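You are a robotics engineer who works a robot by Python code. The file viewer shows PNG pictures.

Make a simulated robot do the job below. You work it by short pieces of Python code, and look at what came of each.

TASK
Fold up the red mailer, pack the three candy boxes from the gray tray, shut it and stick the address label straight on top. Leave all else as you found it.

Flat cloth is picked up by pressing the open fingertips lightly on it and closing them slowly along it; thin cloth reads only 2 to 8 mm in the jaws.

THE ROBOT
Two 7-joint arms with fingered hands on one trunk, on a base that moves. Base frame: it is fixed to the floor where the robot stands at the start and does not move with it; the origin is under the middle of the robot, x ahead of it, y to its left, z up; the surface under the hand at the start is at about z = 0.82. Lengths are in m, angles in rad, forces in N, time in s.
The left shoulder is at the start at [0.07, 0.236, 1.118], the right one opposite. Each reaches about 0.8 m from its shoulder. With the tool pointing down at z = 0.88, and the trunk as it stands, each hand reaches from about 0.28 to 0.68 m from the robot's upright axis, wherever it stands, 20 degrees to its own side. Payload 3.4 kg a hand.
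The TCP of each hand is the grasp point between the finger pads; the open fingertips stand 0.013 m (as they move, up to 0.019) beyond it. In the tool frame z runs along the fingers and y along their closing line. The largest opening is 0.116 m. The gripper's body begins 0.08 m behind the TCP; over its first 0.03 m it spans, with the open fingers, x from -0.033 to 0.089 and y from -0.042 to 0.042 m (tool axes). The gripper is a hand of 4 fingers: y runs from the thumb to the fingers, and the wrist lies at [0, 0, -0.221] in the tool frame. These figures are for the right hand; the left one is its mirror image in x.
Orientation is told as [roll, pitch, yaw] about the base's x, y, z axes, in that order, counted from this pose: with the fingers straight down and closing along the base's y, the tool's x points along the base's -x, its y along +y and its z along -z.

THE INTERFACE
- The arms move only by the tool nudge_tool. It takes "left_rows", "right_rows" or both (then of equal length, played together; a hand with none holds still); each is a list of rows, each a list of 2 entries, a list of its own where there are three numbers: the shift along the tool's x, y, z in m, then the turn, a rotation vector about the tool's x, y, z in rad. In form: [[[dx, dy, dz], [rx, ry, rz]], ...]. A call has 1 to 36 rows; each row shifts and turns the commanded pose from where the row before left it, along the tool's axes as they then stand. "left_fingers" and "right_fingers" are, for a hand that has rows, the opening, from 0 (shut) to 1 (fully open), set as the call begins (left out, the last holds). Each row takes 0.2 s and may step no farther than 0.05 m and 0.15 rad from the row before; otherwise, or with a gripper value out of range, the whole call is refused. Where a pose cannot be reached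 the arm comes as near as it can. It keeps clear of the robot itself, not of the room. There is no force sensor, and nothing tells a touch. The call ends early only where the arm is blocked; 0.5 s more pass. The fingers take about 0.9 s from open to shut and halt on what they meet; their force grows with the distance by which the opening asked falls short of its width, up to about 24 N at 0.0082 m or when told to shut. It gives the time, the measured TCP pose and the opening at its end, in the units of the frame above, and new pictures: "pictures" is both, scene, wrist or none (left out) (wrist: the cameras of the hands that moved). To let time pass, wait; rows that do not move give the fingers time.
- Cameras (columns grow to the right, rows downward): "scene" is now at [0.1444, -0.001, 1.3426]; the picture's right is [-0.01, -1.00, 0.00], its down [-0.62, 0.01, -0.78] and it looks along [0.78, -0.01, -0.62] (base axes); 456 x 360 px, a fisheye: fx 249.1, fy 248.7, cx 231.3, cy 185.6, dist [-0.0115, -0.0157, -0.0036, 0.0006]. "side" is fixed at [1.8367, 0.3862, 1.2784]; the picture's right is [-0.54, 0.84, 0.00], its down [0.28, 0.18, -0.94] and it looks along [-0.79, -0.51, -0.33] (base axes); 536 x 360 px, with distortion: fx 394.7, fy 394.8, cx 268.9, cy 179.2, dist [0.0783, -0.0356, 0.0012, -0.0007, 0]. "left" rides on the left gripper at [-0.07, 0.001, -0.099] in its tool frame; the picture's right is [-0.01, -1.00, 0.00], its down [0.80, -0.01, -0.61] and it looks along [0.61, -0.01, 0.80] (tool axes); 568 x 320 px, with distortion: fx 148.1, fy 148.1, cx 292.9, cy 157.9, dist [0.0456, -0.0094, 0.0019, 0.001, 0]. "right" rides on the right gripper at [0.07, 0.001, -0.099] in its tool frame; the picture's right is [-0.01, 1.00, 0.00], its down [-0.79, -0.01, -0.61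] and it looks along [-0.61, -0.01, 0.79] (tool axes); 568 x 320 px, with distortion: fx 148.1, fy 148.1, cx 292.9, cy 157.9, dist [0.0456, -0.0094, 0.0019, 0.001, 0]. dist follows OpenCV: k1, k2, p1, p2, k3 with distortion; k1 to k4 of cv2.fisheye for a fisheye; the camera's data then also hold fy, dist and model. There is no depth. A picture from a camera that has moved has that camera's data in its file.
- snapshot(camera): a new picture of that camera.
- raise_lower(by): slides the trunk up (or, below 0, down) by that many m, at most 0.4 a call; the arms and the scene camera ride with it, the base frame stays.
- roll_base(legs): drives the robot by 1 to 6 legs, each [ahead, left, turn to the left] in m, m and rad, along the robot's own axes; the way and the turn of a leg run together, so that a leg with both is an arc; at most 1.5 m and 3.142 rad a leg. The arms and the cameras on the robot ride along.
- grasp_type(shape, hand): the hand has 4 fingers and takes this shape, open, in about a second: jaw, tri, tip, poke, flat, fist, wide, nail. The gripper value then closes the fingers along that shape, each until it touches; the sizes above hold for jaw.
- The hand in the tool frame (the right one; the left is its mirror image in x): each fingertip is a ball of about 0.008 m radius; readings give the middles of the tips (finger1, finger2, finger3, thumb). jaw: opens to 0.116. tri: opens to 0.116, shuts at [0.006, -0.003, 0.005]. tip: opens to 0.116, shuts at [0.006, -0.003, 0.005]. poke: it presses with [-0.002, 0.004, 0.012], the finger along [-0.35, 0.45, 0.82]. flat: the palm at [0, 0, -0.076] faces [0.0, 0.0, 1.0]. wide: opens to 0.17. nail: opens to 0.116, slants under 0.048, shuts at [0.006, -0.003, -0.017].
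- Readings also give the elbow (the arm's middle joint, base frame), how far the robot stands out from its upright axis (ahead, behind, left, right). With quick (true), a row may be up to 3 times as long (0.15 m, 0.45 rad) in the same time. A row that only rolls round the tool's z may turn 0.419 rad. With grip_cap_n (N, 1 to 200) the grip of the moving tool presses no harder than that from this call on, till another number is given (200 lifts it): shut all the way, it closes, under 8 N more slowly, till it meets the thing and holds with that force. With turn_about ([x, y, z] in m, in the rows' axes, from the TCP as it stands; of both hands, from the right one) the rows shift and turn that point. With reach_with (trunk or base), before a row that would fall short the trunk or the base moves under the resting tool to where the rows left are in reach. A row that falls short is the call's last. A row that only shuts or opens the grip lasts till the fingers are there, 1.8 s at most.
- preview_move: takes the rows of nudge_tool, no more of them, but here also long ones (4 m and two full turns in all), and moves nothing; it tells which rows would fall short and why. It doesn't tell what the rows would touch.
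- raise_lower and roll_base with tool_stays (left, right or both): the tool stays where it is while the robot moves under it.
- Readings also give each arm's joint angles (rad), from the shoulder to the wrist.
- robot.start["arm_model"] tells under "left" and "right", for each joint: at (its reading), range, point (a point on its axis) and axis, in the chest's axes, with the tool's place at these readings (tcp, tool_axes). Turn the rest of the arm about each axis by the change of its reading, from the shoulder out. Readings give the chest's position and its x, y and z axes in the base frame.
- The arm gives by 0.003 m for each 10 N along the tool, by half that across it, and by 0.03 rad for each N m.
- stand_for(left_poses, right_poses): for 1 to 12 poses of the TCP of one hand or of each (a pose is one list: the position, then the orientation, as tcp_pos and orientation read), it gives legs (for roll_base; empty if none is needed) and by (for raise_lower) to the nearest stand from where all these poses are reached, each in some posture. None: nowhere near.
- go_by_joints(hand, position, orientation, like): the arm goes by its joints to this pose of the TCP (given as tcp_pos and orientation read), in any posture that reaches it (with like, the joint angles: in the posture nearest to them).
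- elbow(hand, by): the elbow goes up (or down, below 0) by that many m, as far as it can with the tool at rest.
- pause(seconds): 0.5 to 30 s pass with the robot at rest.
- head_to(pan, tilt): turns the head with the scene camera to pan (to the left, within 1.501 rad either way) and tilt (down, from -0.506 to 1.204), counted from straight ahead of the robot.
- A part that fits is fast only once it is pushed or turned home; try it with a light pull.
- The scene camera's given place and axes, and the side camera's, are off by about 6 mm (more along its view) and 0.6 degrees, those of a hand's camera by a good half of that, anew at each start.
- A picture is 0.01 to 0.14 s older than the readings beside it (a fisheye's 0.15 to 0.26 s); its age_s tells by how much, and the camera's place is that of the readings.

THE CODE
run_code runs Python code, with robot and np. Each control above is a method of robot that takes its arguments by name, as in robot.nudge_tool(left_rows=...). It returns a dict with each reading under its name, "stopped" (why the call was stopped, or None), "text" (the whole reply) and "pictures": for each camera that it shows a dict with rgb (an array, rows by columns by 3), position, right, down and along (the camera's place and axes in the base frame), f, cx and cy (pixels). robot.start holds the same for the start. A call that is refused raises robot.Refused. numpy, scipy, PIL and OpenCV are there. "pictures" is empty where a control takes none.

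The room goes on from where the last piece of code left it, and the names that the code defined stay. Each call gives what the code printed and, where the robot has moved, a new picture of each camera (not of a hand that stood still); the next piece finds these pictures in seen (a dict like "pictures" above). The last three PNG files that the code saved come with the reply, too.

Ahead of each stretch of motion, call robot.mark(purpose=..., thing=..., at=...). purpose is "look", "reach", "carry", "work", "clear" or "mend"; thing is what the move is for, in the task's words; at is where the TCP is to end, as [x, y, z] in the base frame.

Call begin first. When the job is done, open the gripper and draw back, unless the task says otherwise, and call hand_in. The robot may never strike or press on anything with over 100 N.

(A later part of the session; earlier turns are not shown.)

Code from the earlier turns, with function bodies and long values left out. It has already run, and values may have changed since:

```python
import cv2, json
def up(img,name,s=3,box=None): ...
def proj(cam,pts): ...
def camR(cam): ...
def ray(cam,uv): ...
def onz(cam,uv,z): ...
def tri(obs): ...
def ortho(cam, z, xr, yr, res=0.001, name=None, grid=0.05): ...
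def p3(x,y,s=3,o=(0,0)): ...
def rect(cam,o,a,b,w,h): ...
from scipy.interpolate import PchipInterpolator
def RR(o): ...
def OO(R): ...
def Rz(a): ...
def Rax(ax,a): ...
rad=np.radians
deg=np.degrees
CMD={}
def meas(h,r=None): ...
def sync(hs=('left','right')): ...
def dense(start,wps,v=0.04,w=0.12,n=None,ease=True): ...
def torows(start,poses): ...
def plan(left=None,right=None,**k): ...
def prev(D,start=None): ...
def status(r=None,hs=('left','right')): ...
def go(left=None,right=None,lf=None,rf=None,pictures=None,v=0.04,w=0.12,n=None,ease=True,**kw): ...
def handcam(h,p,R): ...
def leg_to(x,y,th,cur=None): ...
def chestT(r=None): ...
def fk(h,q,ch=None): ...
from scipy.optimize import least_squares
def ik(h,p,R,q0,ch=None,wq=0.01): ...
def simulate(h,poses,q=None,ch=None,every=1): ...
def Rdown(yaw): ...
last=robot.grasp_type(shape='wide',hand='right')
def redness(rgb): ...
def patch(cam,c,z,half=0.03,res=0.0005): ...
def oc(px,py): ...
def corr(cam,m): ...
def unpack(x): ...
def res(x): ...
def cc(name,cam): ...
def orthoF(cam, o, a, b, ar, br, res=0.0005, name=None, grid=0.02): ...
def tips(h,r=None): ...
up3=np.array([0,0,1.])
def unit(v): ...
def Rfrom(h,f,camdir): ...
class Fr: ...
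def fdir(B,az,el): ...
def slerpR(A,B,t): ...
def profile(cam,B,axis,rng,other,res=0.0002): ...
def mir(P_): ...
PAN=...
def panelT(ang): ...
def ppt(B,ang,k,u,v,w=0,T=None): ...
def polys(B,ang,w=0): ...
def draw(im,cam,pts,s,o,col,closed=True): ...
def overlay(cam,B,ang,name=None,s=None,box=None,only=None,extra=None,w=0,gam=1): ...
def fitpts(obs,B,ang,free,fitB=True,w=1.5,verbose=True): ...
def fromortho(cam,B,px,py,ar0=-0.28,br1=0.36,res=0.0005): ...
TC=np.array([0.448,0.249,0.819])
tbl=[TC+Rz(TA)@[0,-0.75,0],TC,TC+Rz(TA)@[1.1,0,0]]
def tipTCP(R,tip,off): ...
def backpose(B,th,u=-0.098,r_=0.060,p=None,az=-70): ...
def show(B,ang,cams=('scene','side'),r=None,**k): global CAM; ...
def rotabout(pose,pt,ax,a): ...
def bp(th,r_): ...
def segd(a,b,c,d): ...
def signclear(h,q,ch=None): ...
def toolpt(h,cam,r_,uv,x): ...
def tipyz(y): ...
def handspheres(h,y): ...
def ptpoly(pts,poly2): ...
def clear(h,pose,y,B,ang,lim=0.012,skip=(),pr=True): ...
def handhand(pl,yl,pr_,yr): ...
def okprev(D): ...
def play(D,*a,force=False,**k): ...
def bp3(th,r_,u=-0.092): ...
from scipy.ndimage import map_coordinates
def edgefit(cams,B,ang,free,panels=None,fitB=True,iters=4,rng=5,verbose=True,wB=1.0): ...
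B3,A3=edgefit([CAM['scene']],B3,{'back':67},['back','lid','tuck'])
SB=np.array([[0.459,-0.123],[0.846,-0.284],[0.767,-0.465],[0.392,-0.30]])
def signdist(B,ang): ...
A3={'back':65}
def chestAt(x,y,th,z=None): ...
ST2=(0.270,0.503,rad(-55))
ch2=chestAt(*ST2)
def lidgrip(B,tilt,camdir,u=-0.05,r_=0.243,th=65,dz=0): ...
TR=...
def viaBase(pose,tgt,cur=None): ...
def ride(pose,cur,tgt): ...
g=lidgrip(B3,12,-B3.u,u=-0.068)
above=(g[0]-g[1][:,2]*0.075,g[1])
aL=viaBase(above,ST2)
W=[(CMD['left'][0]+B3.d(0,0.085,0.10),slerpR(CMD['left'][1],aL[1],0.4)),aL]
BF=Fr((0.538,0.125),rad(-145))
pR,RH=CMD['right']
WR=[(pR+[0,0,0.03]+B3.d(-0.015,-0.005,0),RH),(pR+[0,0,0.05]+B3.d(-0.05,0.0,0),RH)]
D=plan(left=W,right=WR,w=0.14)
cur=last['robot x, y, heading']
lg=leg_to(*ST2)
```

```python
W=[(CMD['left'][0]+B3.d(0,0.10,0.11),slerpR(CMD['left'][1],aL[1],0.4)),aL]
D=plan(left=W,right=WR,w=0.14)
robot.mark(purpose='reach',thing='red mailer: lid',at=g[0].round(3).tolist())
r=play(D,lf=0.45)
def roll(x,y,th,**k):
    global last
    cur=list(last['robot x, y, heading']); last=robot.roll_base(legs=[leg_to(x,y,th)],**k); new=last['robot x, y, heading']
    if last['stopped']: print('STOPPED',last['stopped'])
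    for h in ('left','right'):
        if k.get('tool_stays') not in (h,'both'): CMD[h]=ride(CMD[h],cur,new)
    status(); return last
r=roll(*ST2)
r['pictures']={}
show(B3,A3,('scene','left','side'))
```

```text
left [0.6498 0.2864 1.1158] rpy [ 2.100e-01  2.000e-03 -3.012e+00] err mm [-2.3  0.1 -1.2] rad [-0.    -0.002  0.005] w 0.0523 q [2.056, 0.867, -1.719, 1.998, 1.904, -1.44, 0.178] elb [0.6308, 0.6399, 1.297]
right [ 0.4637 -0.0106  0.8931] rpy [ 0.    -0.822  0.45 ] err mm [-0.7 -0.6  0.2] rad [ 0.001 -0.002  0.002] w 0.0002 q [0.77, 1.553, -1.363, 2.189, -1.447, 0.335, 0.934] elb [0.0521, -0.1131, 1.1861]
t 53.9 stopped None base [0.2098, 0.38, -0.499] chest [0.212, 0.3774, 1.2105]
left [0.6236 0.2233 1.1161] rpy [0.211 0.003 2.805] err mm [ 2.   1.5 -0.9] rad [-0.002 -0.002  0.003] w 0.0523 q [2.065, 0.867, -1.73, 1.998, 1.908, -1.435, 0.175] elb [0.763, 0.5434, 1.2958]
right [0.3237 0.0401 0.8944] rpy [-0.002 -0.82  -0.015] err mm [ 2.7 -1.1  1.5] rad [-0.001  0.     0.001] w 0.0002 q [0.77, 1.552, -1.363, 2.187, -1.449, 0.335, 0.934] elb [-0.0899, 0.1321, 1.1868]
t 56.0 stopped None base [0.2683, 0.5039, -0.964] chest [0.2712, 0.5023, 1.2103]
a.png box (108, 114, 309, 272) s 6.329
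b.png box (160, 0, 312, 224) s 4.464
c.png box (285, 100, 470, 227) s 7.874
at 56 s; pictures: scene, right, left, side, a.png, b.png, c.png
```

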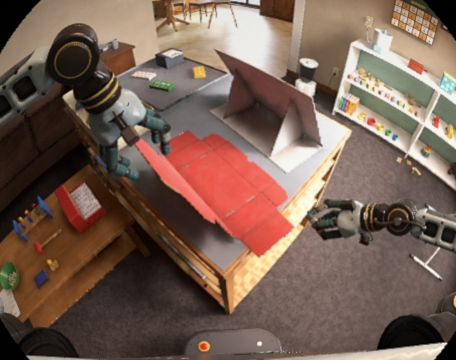

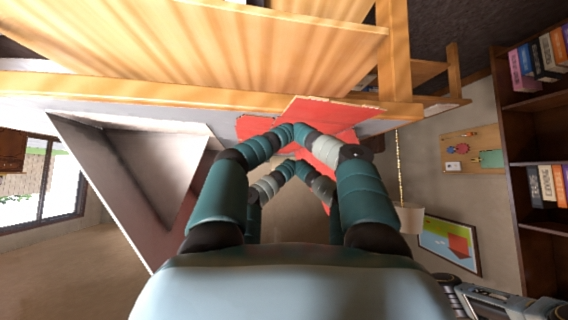

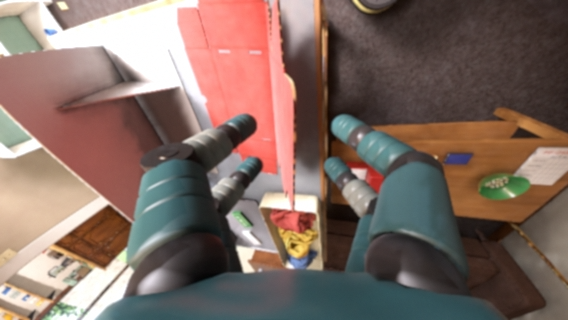

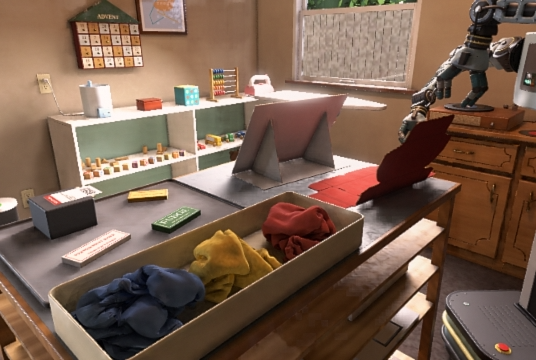

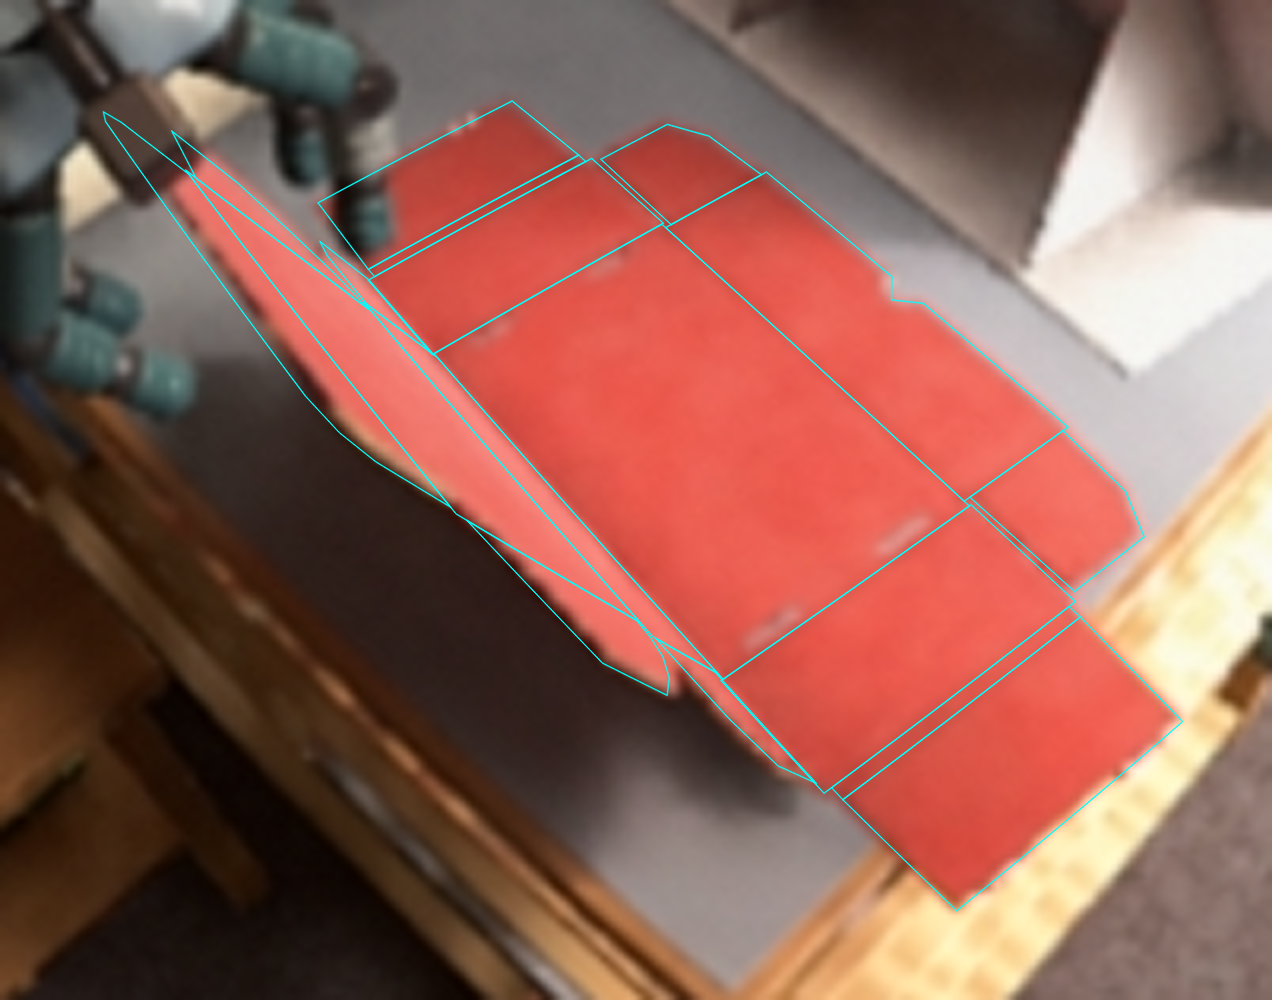

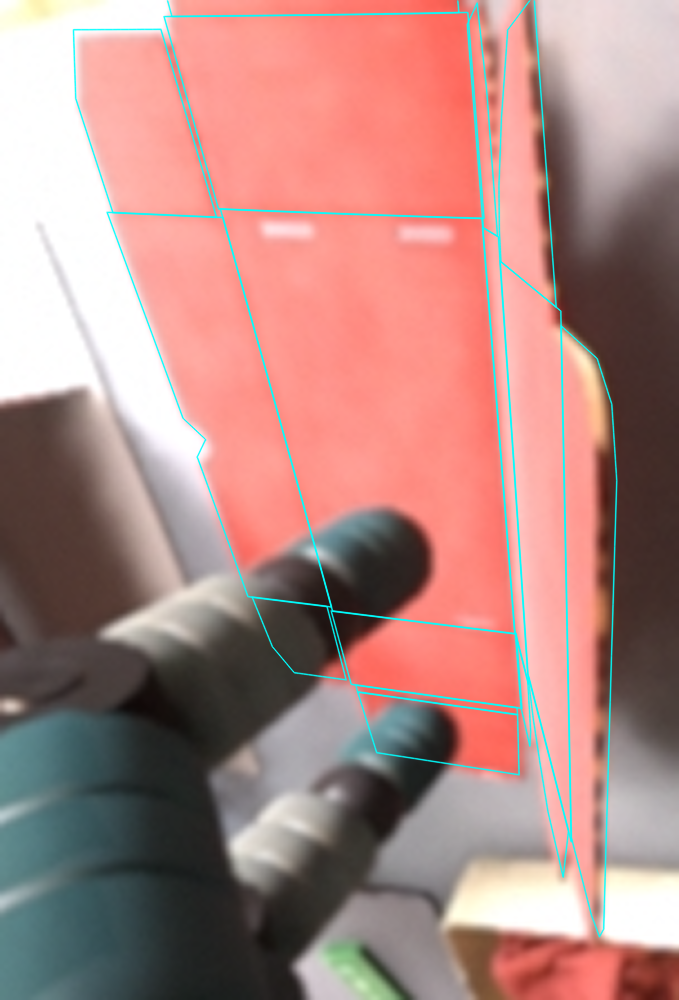

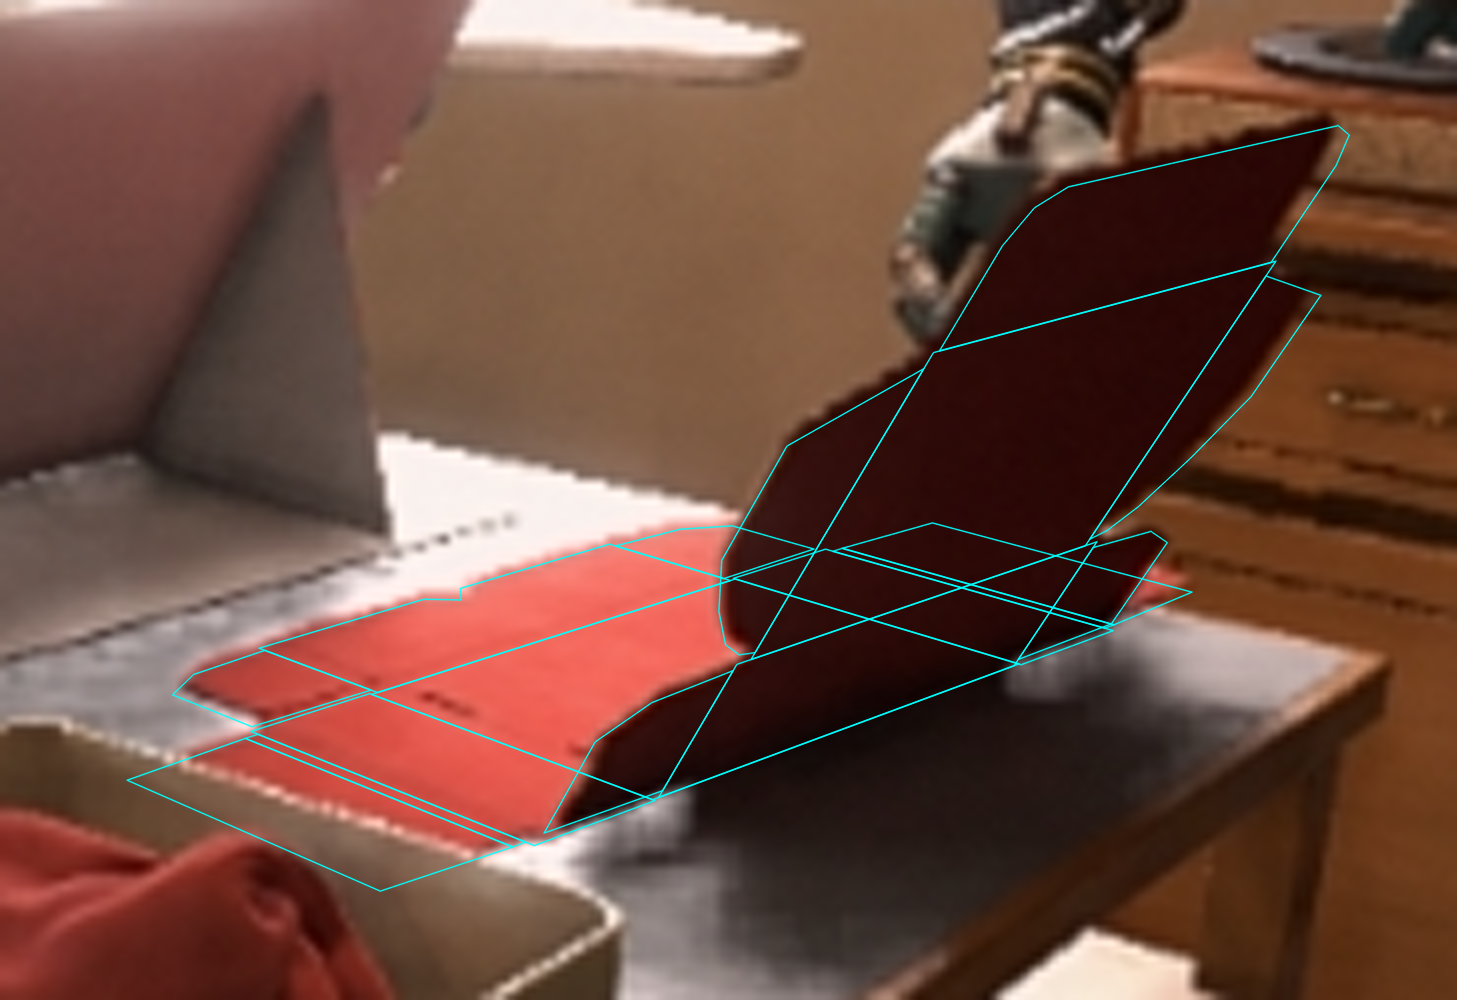

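```python
A3={'back':66}
OFFR_up=np.array([-0.0189,0.001,0.004])
def frontpose(B,th,u=0.065,r_=0.058,p=None,az=115):
    p=min(10-0.4*max(th,0),78-th) if p is None else p
    R=Rfrom('right',fdir(B,az,p),-up3); t=rad(th)
    tip=B.p(u,-0.0714-r_*np.cos(t)-0.0095*np.sin(t),-0.0015+r_*np.sin(t)-0.0095*np.cos(t))
    return tipTCP(R,tip,OFFR_up),R
g=lidgrip(B3,12,-B3.u,u=-0.068,th=66)
f0=frontpose(BF,0); sb=(f0[0]+BF.d(0.02,-0.02,-0.035),f0[1])
WR=[(np.array([0.305,0.11,0.79]),slerpR(CMD['right'][1],sb[1],0.6)),sb]
DR=dense(CMD['right'],WR,w=0.14,v=0.04)
DL=dense(CMD['left'],[(g[0]-g[1][:,2]*0.045,g[1]),g],n=len(DR))
for p in DR: clear('right',p,0.006,B3,A3,lim=0.02)
for p in DL[::2]: clear('left',p,0.033,B3,A3,lim=0.02)
q=simulate('right',DR,every=4)
q=simulate('right',[frontpose(BF,t) for t in (0,30,60,90,115,138)],q)
D={'left':DL,'right':DR}; print(okprev(D))
```

```text
right 
   right 
   right 
   right 
   right 
   right 
   right 
   right 
   right 
   left 
   left 
   left tuck: tipb- 17, tipc- 18
   left tuck: tipb- 20, tipc- 20
   left 
0 [0.316 0.045 0.879] q [ 0.72  1.56 -1.41  2.18 -1.33  0.2   0.78] elb [-0.095  0.137  1.187] wr [0.146 0.055 1.021] e 0.0000 0.000
4 [0.305 0.105 0.794] q [ 0.44  1.23 -1.75  1.87 -1.82 -0.85  1.  ] elb [-0.063  0.133  1.098] wr [0.1   0.172 0.843] e 0.0000 0.000
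8 [0.382 0.198 0.757] q [ 0.17  0.56 -1.69  1.3  -1.87 -1.41  0.92] elb [0.038 0.211 0.963] wr [0.193 0.307 0.718] e 0.0000 0.000
0 [0.409 0.193 0.792] q [ 0.21  0.61 -1.66  1.48 -1.83 -1.32  0.81] elb [0.035 0.197 0.97 ] wr [0.221 0.302 0.753] e 0.0000 0.000
1 [0.408 0.193 0.823] q [ 0.23  0.8  -1.64  1.87 -1.58 -1.13  0.54] elb [-0.002  0.174  1.   ] wr [0.216 0.303 0.83 ] e 0.0000 0.000
2 [0.415 0.18  0.849] q [ 0.31  0.91 -1.61  2.15 -1.19 -1.02  0.24] elb [-0.015  0.152  1.025] wr [0.229 0.287 0.902] e 0.0000 0.000
3 [0.428 0.159 0.863] q [ 0.47  0.95 -1.58  2.3  -0.68 -1.01 -0.05] elb [-0.007  0.127  1.044] wr [0.255 0.259 0.96 ] e 0.0000 0.000
4 [0.44  0.14  0.864] q [ 0.64  0.93 -1.53  2.33 -0.22 -1.05 -0.26] elb [0.014 0.105 1.057] wr [0.287 0.228 0.998] e 0.0000 0.000
5 [0.448 0.124 0.86 ] q [ 0.85  0.79 -1.42  2.21  0.52 -1.27 -0.56] elb [0.065 0.079 1.07 ] wr [0.353 0.18  1.052] e 0.0000 0.000
True
at 56 s; pictures: scene, side
```

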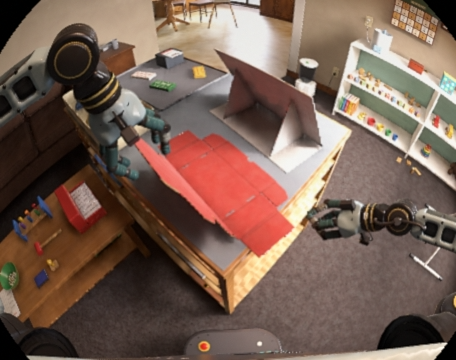

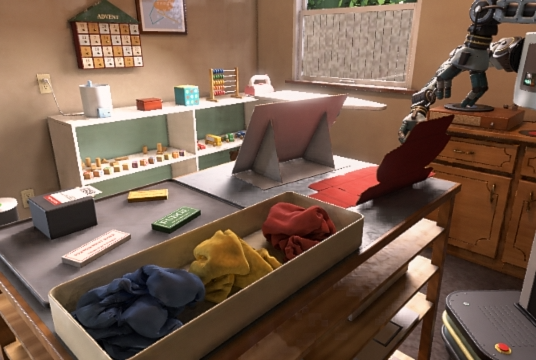

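```python
robot.mark(purpose='reach',thing='red mailer: lid',at=g[0].round(3).tolist())
r=play(D)
r=play({'left':[g]*2},lf=0.0,pictures='both')
print(r['left_fingertips'])
show(B3,A3,('scene','left'))
```

```text
left [0.6203 0.2038 1.0436] rpy [0.211 0.003 2.805] err mm [ 2.3 -0.2 -1.8] rad [-0.002 -0.002 -0.001] w 0.0523 q [1.943, 0.817, -1.824, 2.002, 1.761, -1.281, 0.206] elb [0.7645, 0.5214, 1.2776]
right [0.3833 0.197  0.7571] rpy [-3.122 -1.399  2.605] err mm [ 1.7 -1.1  0.4] rad [-0.002  0.004  0.006] w 0.0002 q [-0.44, 0.291, -0.618, 1.274, -2.882, -1.019, 1.353] elb [0.0084, 0.3528, 0.9551]
t 60.8 stopped None base [0.2683, 0.5039, -0.964] chest [0.2708, 0.5035, 1.2105]
left [0.6202 0.2038 1.0434] rpy [0.213 0.003 2.803] err mm [ 2.2 -0.2 -2. ] rad [-0.004 -0.002 -0.003] w 0.0004 q [1.941, 0.817, -1.824, 2.002, 1.759, -1.279, 0.206] elb [0.7649, 0.5253, 1.2747]
t 63.4 stopped None base [0.2683, 0.5039, -0.964] chest [0.2708, 0.5035, 1.2105]
[[-0.0191, 0.007, 0.0049], [0.0187, 0.0067, 0.0033], [0.019, -0.0057, 0.0035], [-0.0192, -0.0048, 0.0035]]
a.png box (110, 114, 309, 272) s 6.329
b.png box (137, 0, 317, 275) s 3.636
at 63 s; pictures: scene, right, left, side, a.png, b.png
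```

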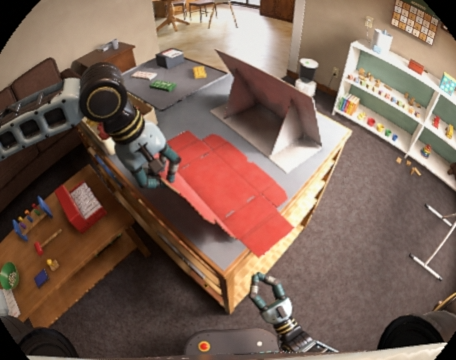

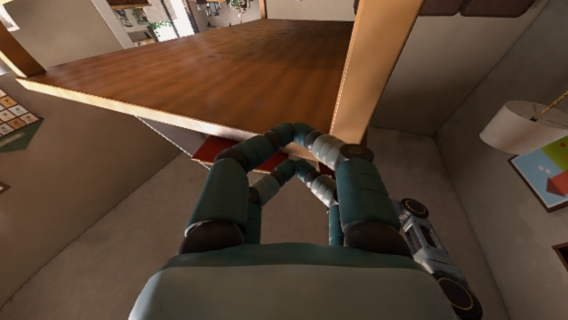

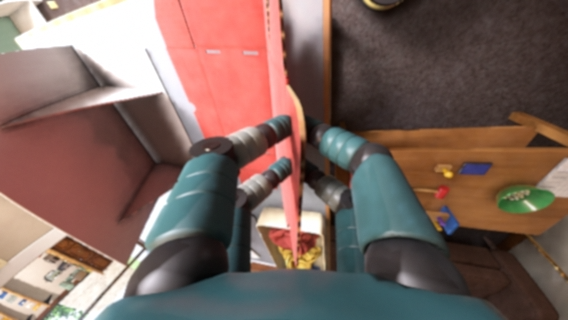

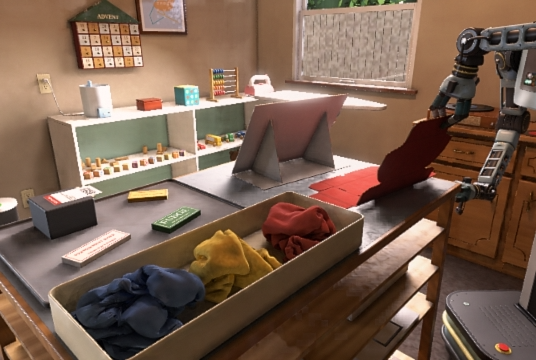

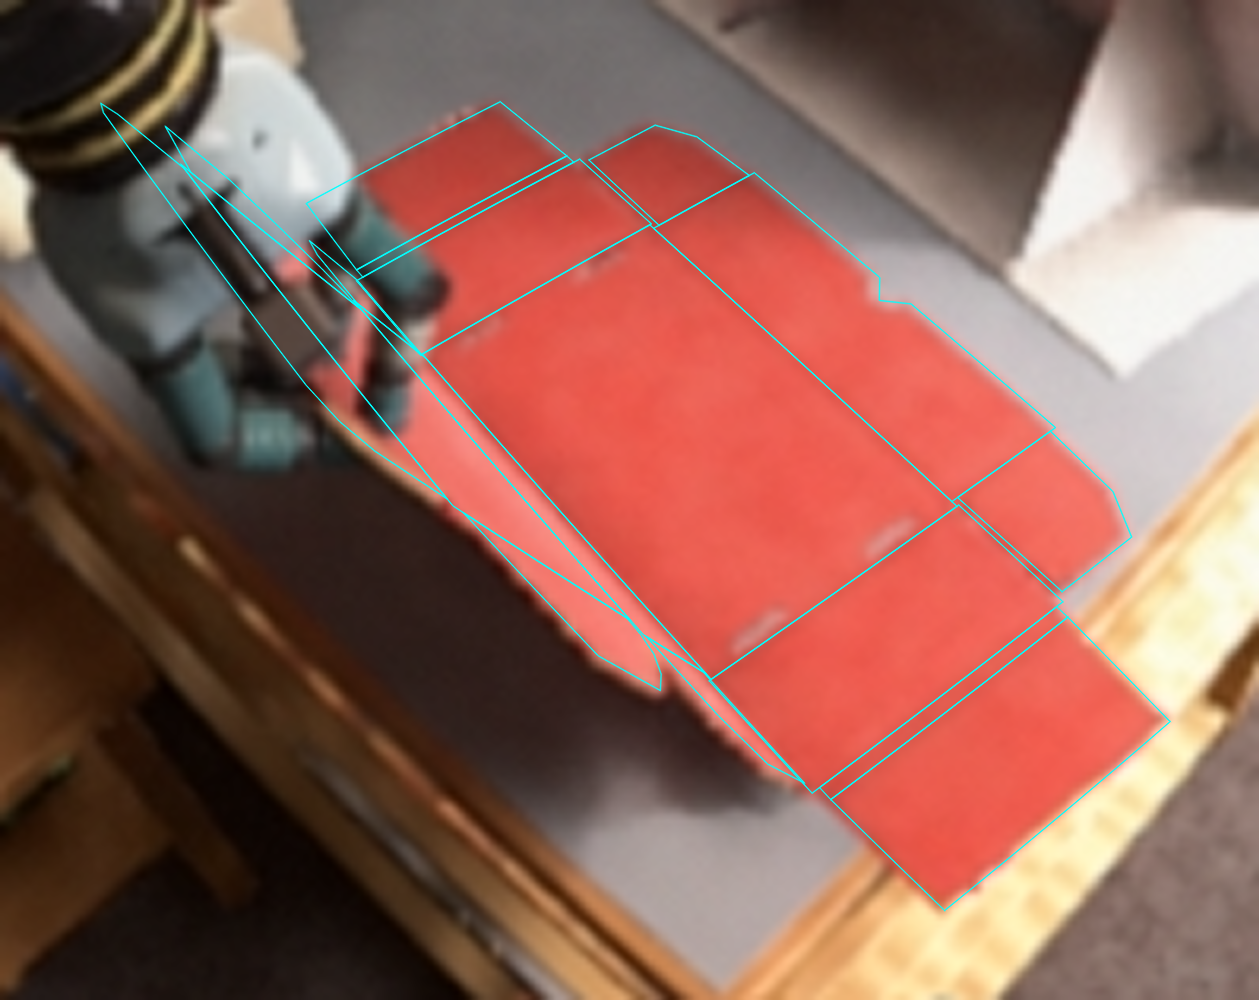

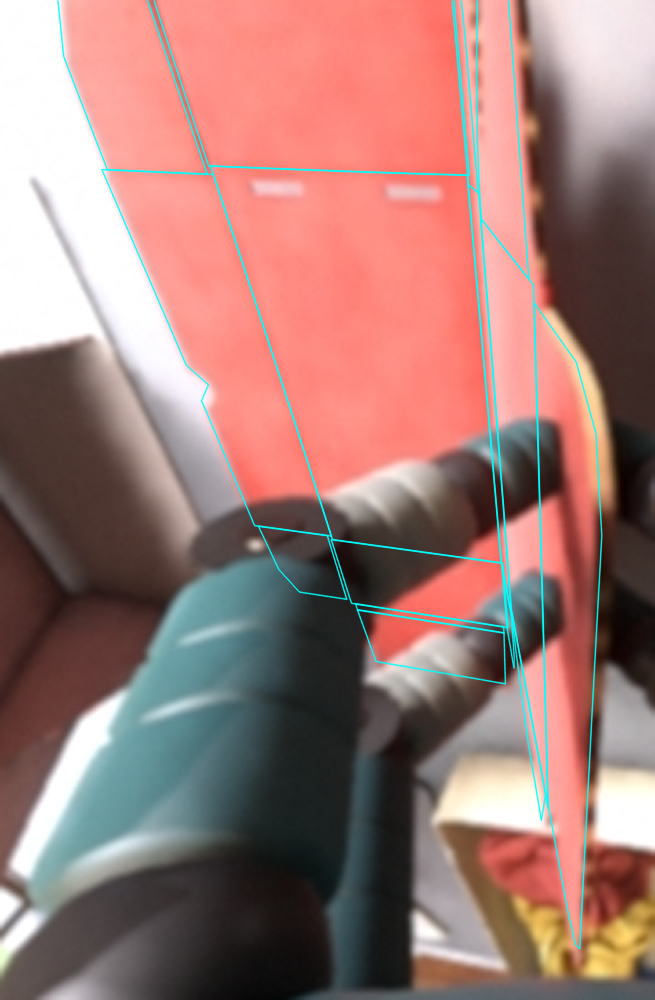

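```python
TR=[(-19.25,B3.c[:2],12),(-27,(0.595,0.072),11),(-42,(0.562,0.125),8),(-60,(0.546,0.157),5),(-80,(0.54,0.168),2),(-105,(0.54,0.168),-2),(-122,(0.54,0.168),-5),(-134,(0.539,0.149),-7),(-145,(0.538,0.125),-9)]
al=np.array([-t[0] for t in TR]); fc=PchipInterpolator(al,np.array([t[1] for t in TR])); ft=PchipInterpolator(al,[t[2] for t in TR])
def turnpose(a,dz=0.003): b=Fr(fc(a),rad(-a)); return lidgrip(b,float(ft(a)),-b.u,u=-0.068,th=66,dz=dz)
As=[20,21.5,24,27.5,32,37,43,49,56,63,70,75]
DL=[turnpose(a) for a in As]
robot.mark(purpose='carry',thing='red mailer',at=turnpose(145)[0].round(3).tolist())
r=play({'left':DL},pictures='both')
Bx=Fr(fc(75),rad(-75))
show(Bx,A3,('scene','side'),extra=[tbl])
```

```text
left [0.6884 0.2775 1.0481] rpy [0.054 0.002 1.836] err mm [ 0.9  0.6 -0.4] rad [-0.003  0.005  0.003] w 0.0006 q [1.92, 1.025, -1.789, 1.993, 1.81, -1.541, -0.965] elb [0.7758, 0.578, 1.259]
t 66.5 stopped None base [0.2683, 0.5039, -0.962] chest [0.2712, 0.5033, 1.2123]
a.png box (85, 109, 289, 349) s 4.167
b.png box (327, 104, 536, 218) s 7.177
at 66 s; pictures: scene, left, side, a.png, b.png
```

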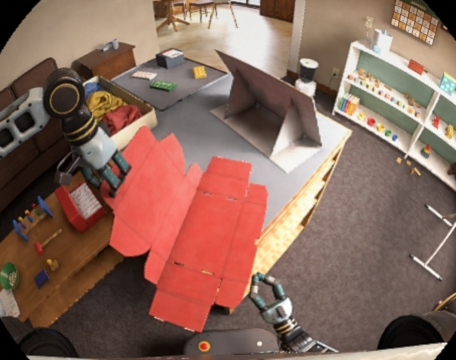

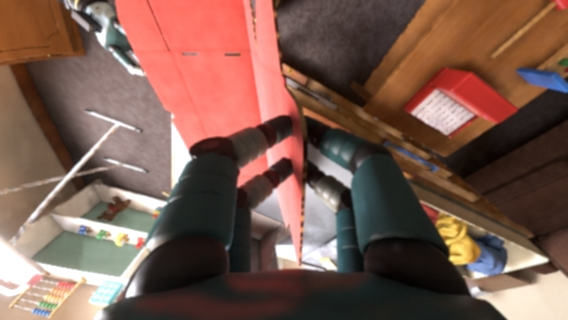

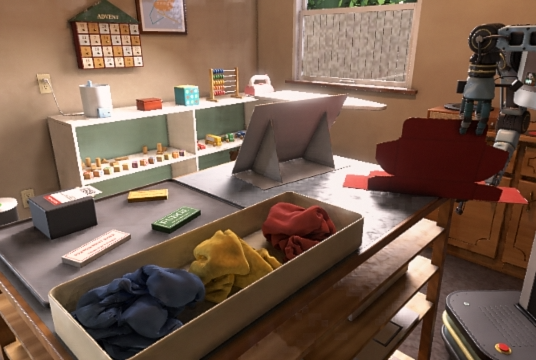

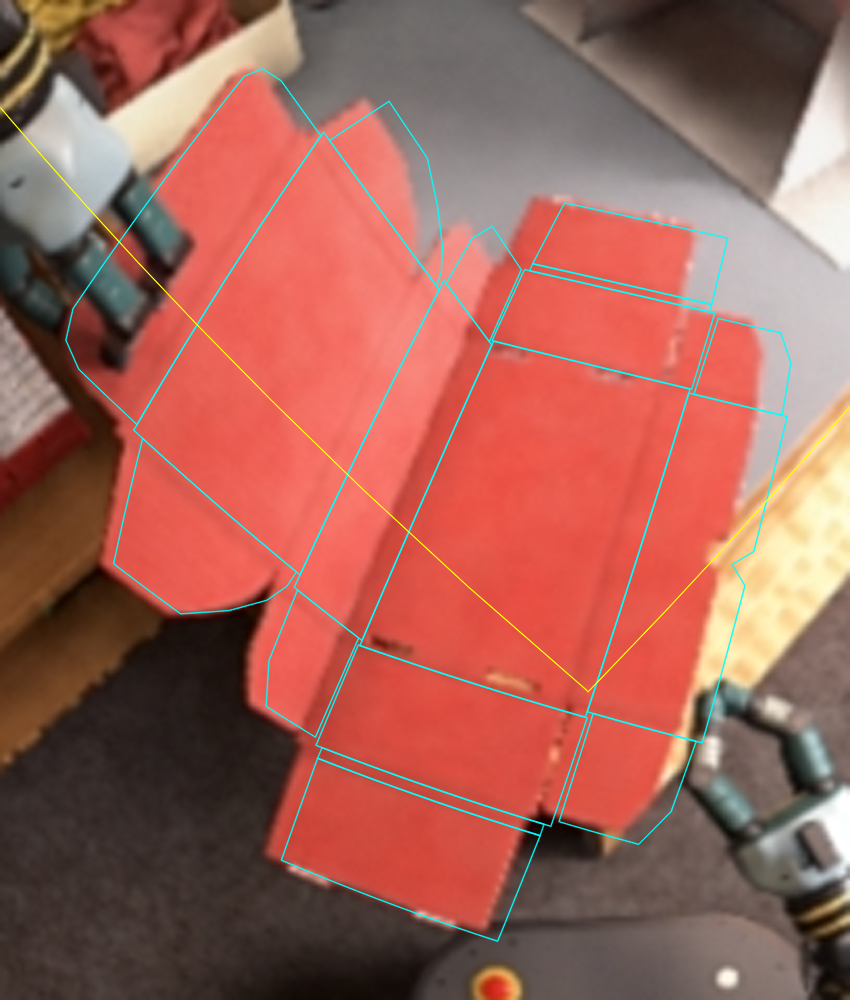

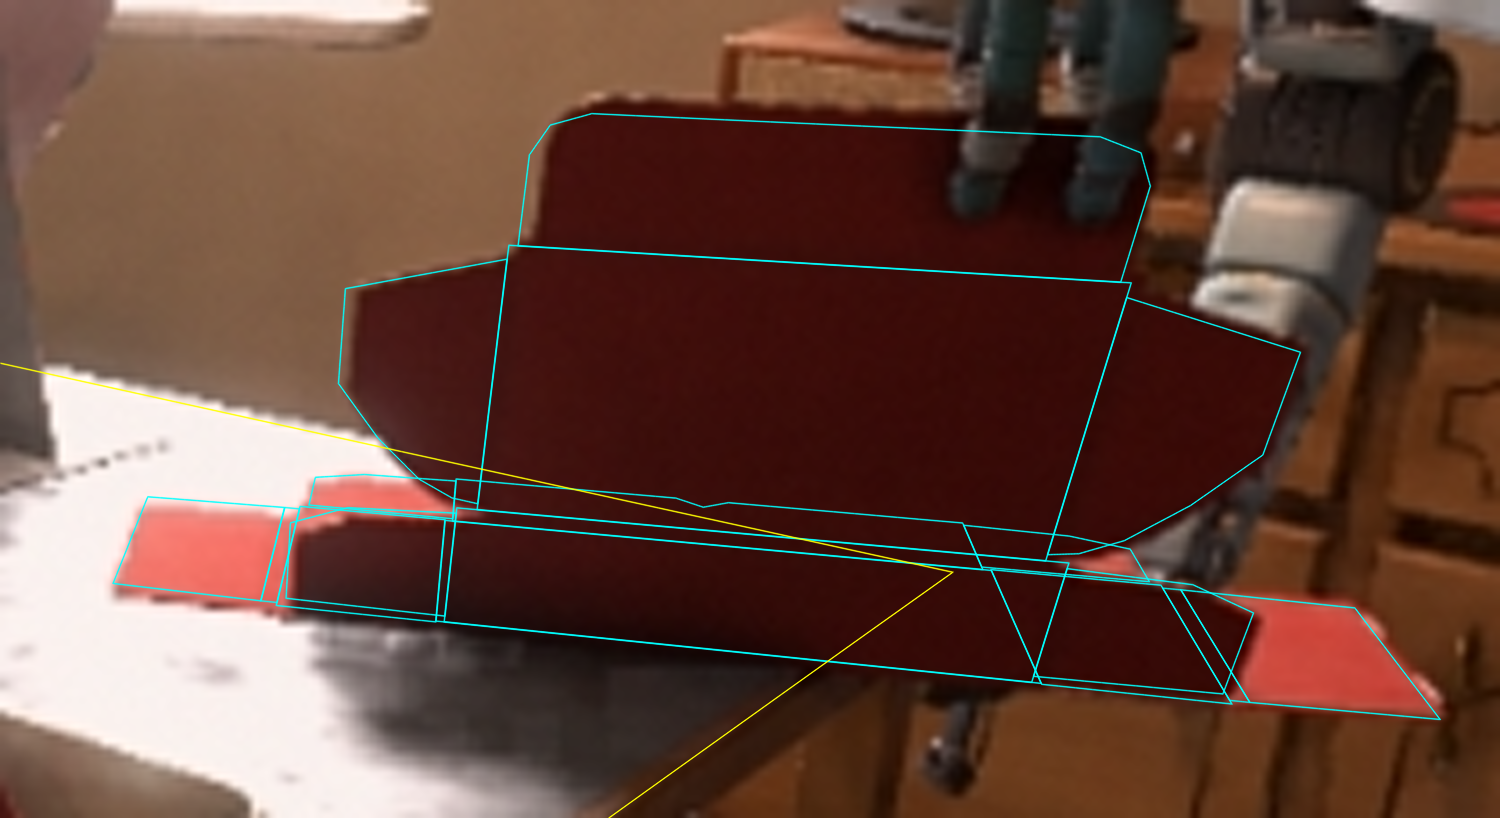

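```python
As=[81,88,95,102,109,116,122,128,133,138,142,144.3,145]
DL=[]
for i,a in enumerate(As):
    p_,R_=turnpose(a); b=Fr(fc(a),rad(-a)); DL.append((p_-b.v*0.02*min(1,(i+1)/6),R_))
robot.mark(purpose='carry',thing='red mailer',at=DL[-1][0].round(3).tolist())
r=play({'left':DL},pictures='both')
show(BF,{'back':70},('scene','side','right'),extra=[tbl])
```

```text
left [0.6801 0.0419 1.0475] rpy [-0.156 -0.001  0.614] err mm [ 0.5  0.6 -1. ] rad [ 0.001 -0.     0.003] w 0.0 q [1.773, 0.201, -1.745, 0.981, 1.7, -1.459, -2.368] elb [0.6778, 0.3769, 1.2545]
t 69.5 stopped None base [0.2683, 0.5039, -0.962] chest [0.27, 0.5007, 1.209]
a.png box (111, 87, 334, 285) s 5.051
b.png box (347, 87, 496, 232) s 6.897
c.png box (105, 62, 442, 222) s 4.451
at 69 s; pictures: scene, left, side, a.png, b.png, c.png
```

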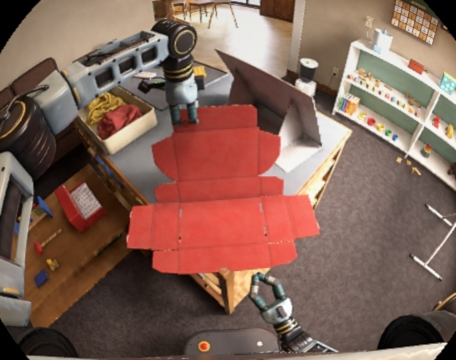

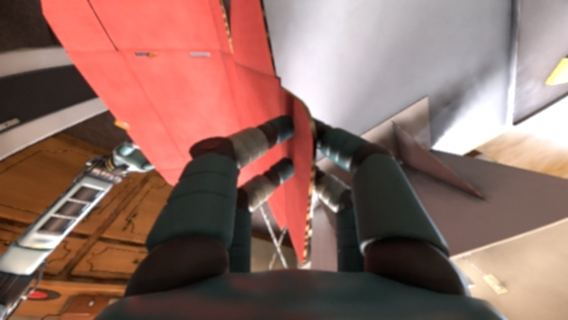

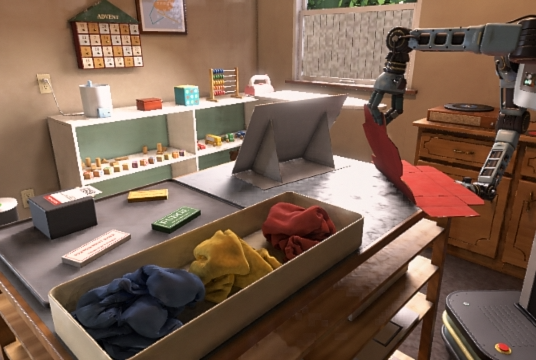

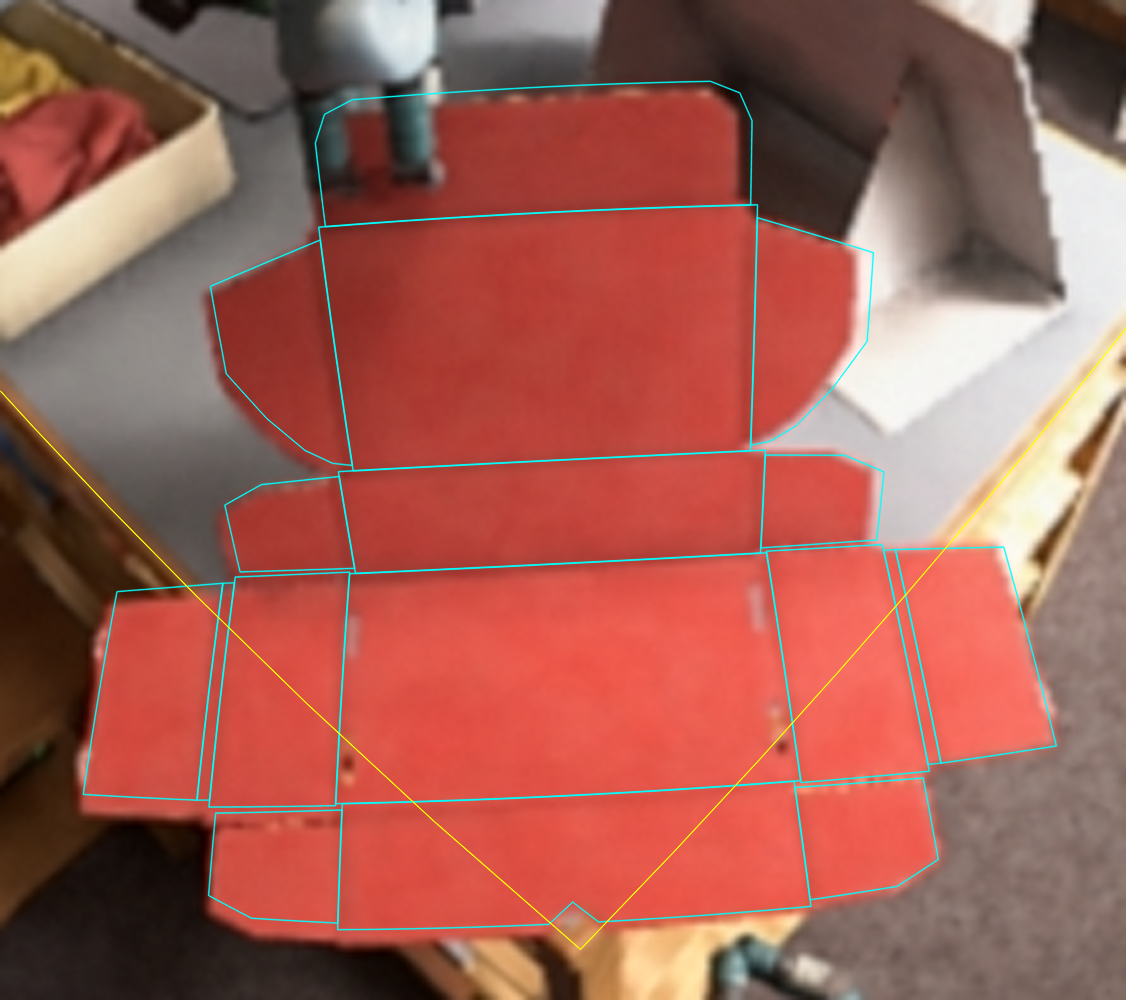

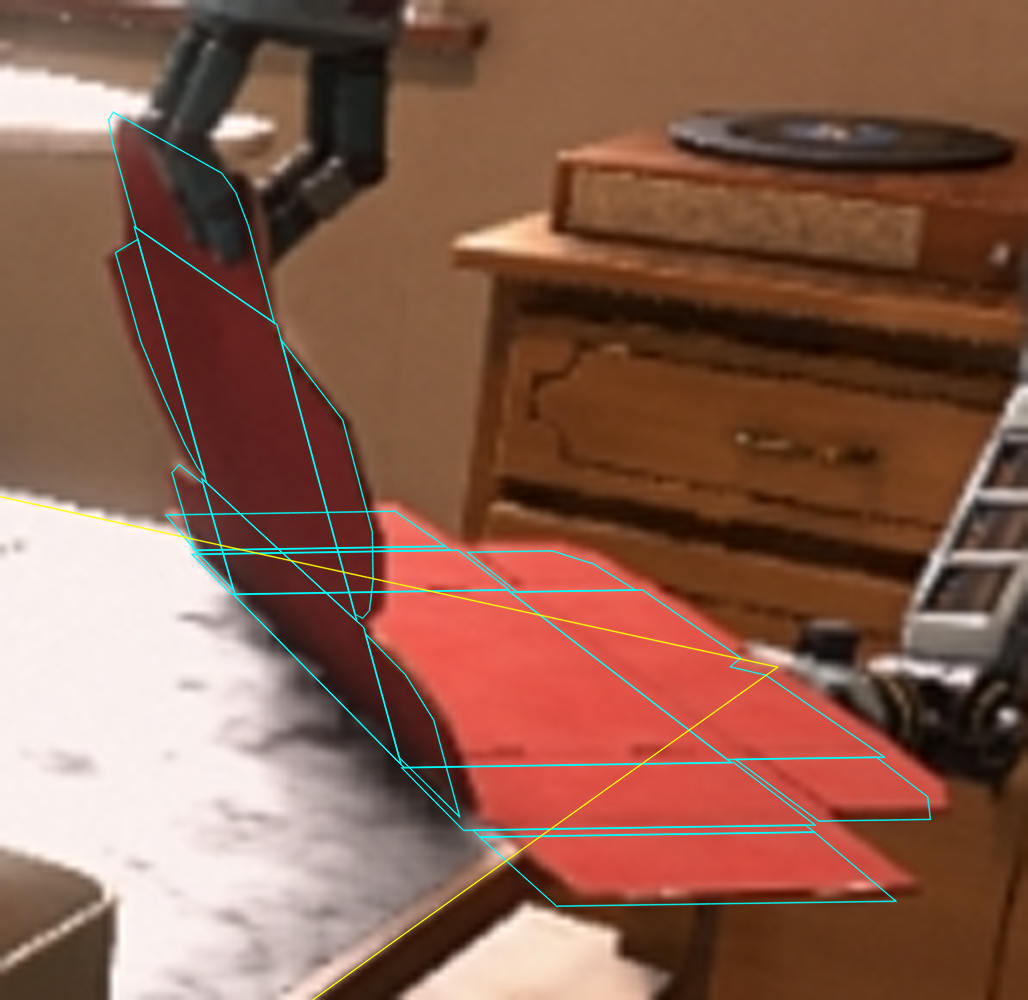

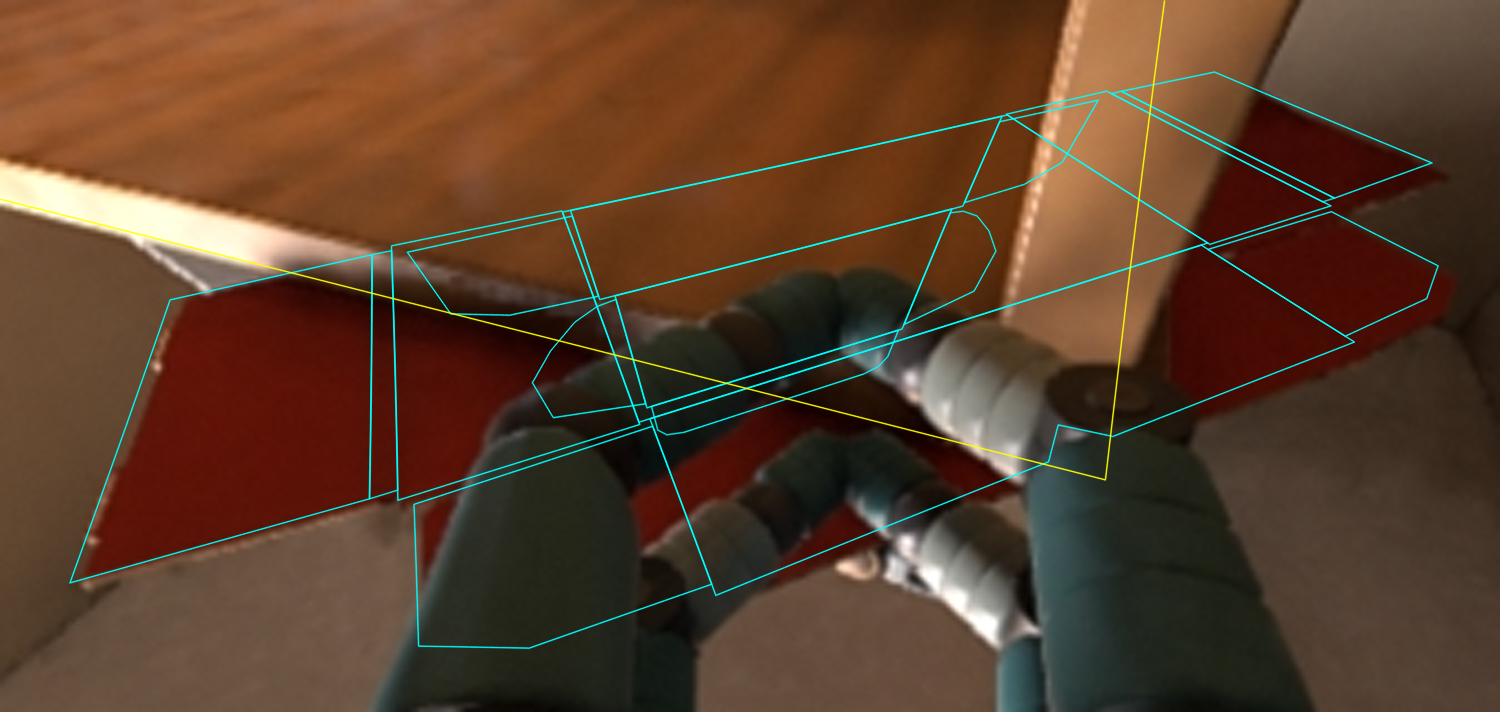

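```python
B4,A4=edgefit([CAM['scene']],Fr(BF.p(-0.003,-0.006,0),BF.a),{'back':68},['back'])
robot.mark(purpose='clear',thing='red mailer: lid',at=(CMD['left'][0]+[0,0,0.055]).round(3).tolist())
pL,RLc=CMD['left']
r=play({'left':[(pL,RLc)]+[(pL+B4.d(0,0.004*k,0.0135*k),RLc) for k in (1,2,3,4)]},lf=0.4,pictures='both')
B4,A4=edgefit([cc('scene',r['pictures']['scene'])],B4,{'back':66},['back'])
show(B4,A4,('scene','left'),extra=[tbl])
RHL=Rfrom('left',-up3,-B4.u)
def holdpose(h,B,u,v,R,w): return (B.p(u,v,w)-R[:,2]*0.0035,R)
hp=holdpose('left',B4,-0.05,0.031,RHL,0.0085)
DL=dense(CMD['left'],[(B4.p(-0.06,0.075,0.275),slerpR(RLc,RHL,0.5)),(B4.p(-0.052,0.03,0.14),RHL),(hp[0]+[0,0,0.008],RHL)],v=0.045)
for p in DL: clear('left',p,0.025,B4,A4,lim=0.015)
```

```text
c [0.5329 0.1331 0.822 ] a -142.92 {'back': 64.7} n [145] med 0.45
left [0.6911 0.0278 1.1014] rpy [-0.161 -0.001  0.615] err mm [ 1.8 -0.8 -1.1] rad [-0.003 -0.003  0.004] w 0.0473 q [1.827, 0.098, -1.688, 0.752, 1.712, -1.564, -2.487] elb [0.6577, 0.3608, 1.2727]
t 72.5 stopped None base [0.2683, 0.5039, -0.964] chest [0.2699, 0.5004, 1.209]
c [0.5333 0.1323 0.822 ] a -143.32 {'back': 63.5} n [149] med 0.37
a.png box (111, 86, 335, 290) s 4.902
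b.png box (45, 0, 319, 228) s 4.386
   left 
   left 
   left 
   left 
   left 
   left 
   left 
   left 
   left 
   left 
   left floor: tipb+ 9, tipb- 9, tipc+ 9, tipc- 9 | back: distb- 7, distc- 7, proxb- 11, proxc- 11 | lid: distb- 8, distc- 8, proxb- 12, proxc- 12 | table: tipb+ 12, tipb- 12, tipc+ 12, tipc- 12
at 72 s; pictures: scene, left, side, a.png, b.png
```

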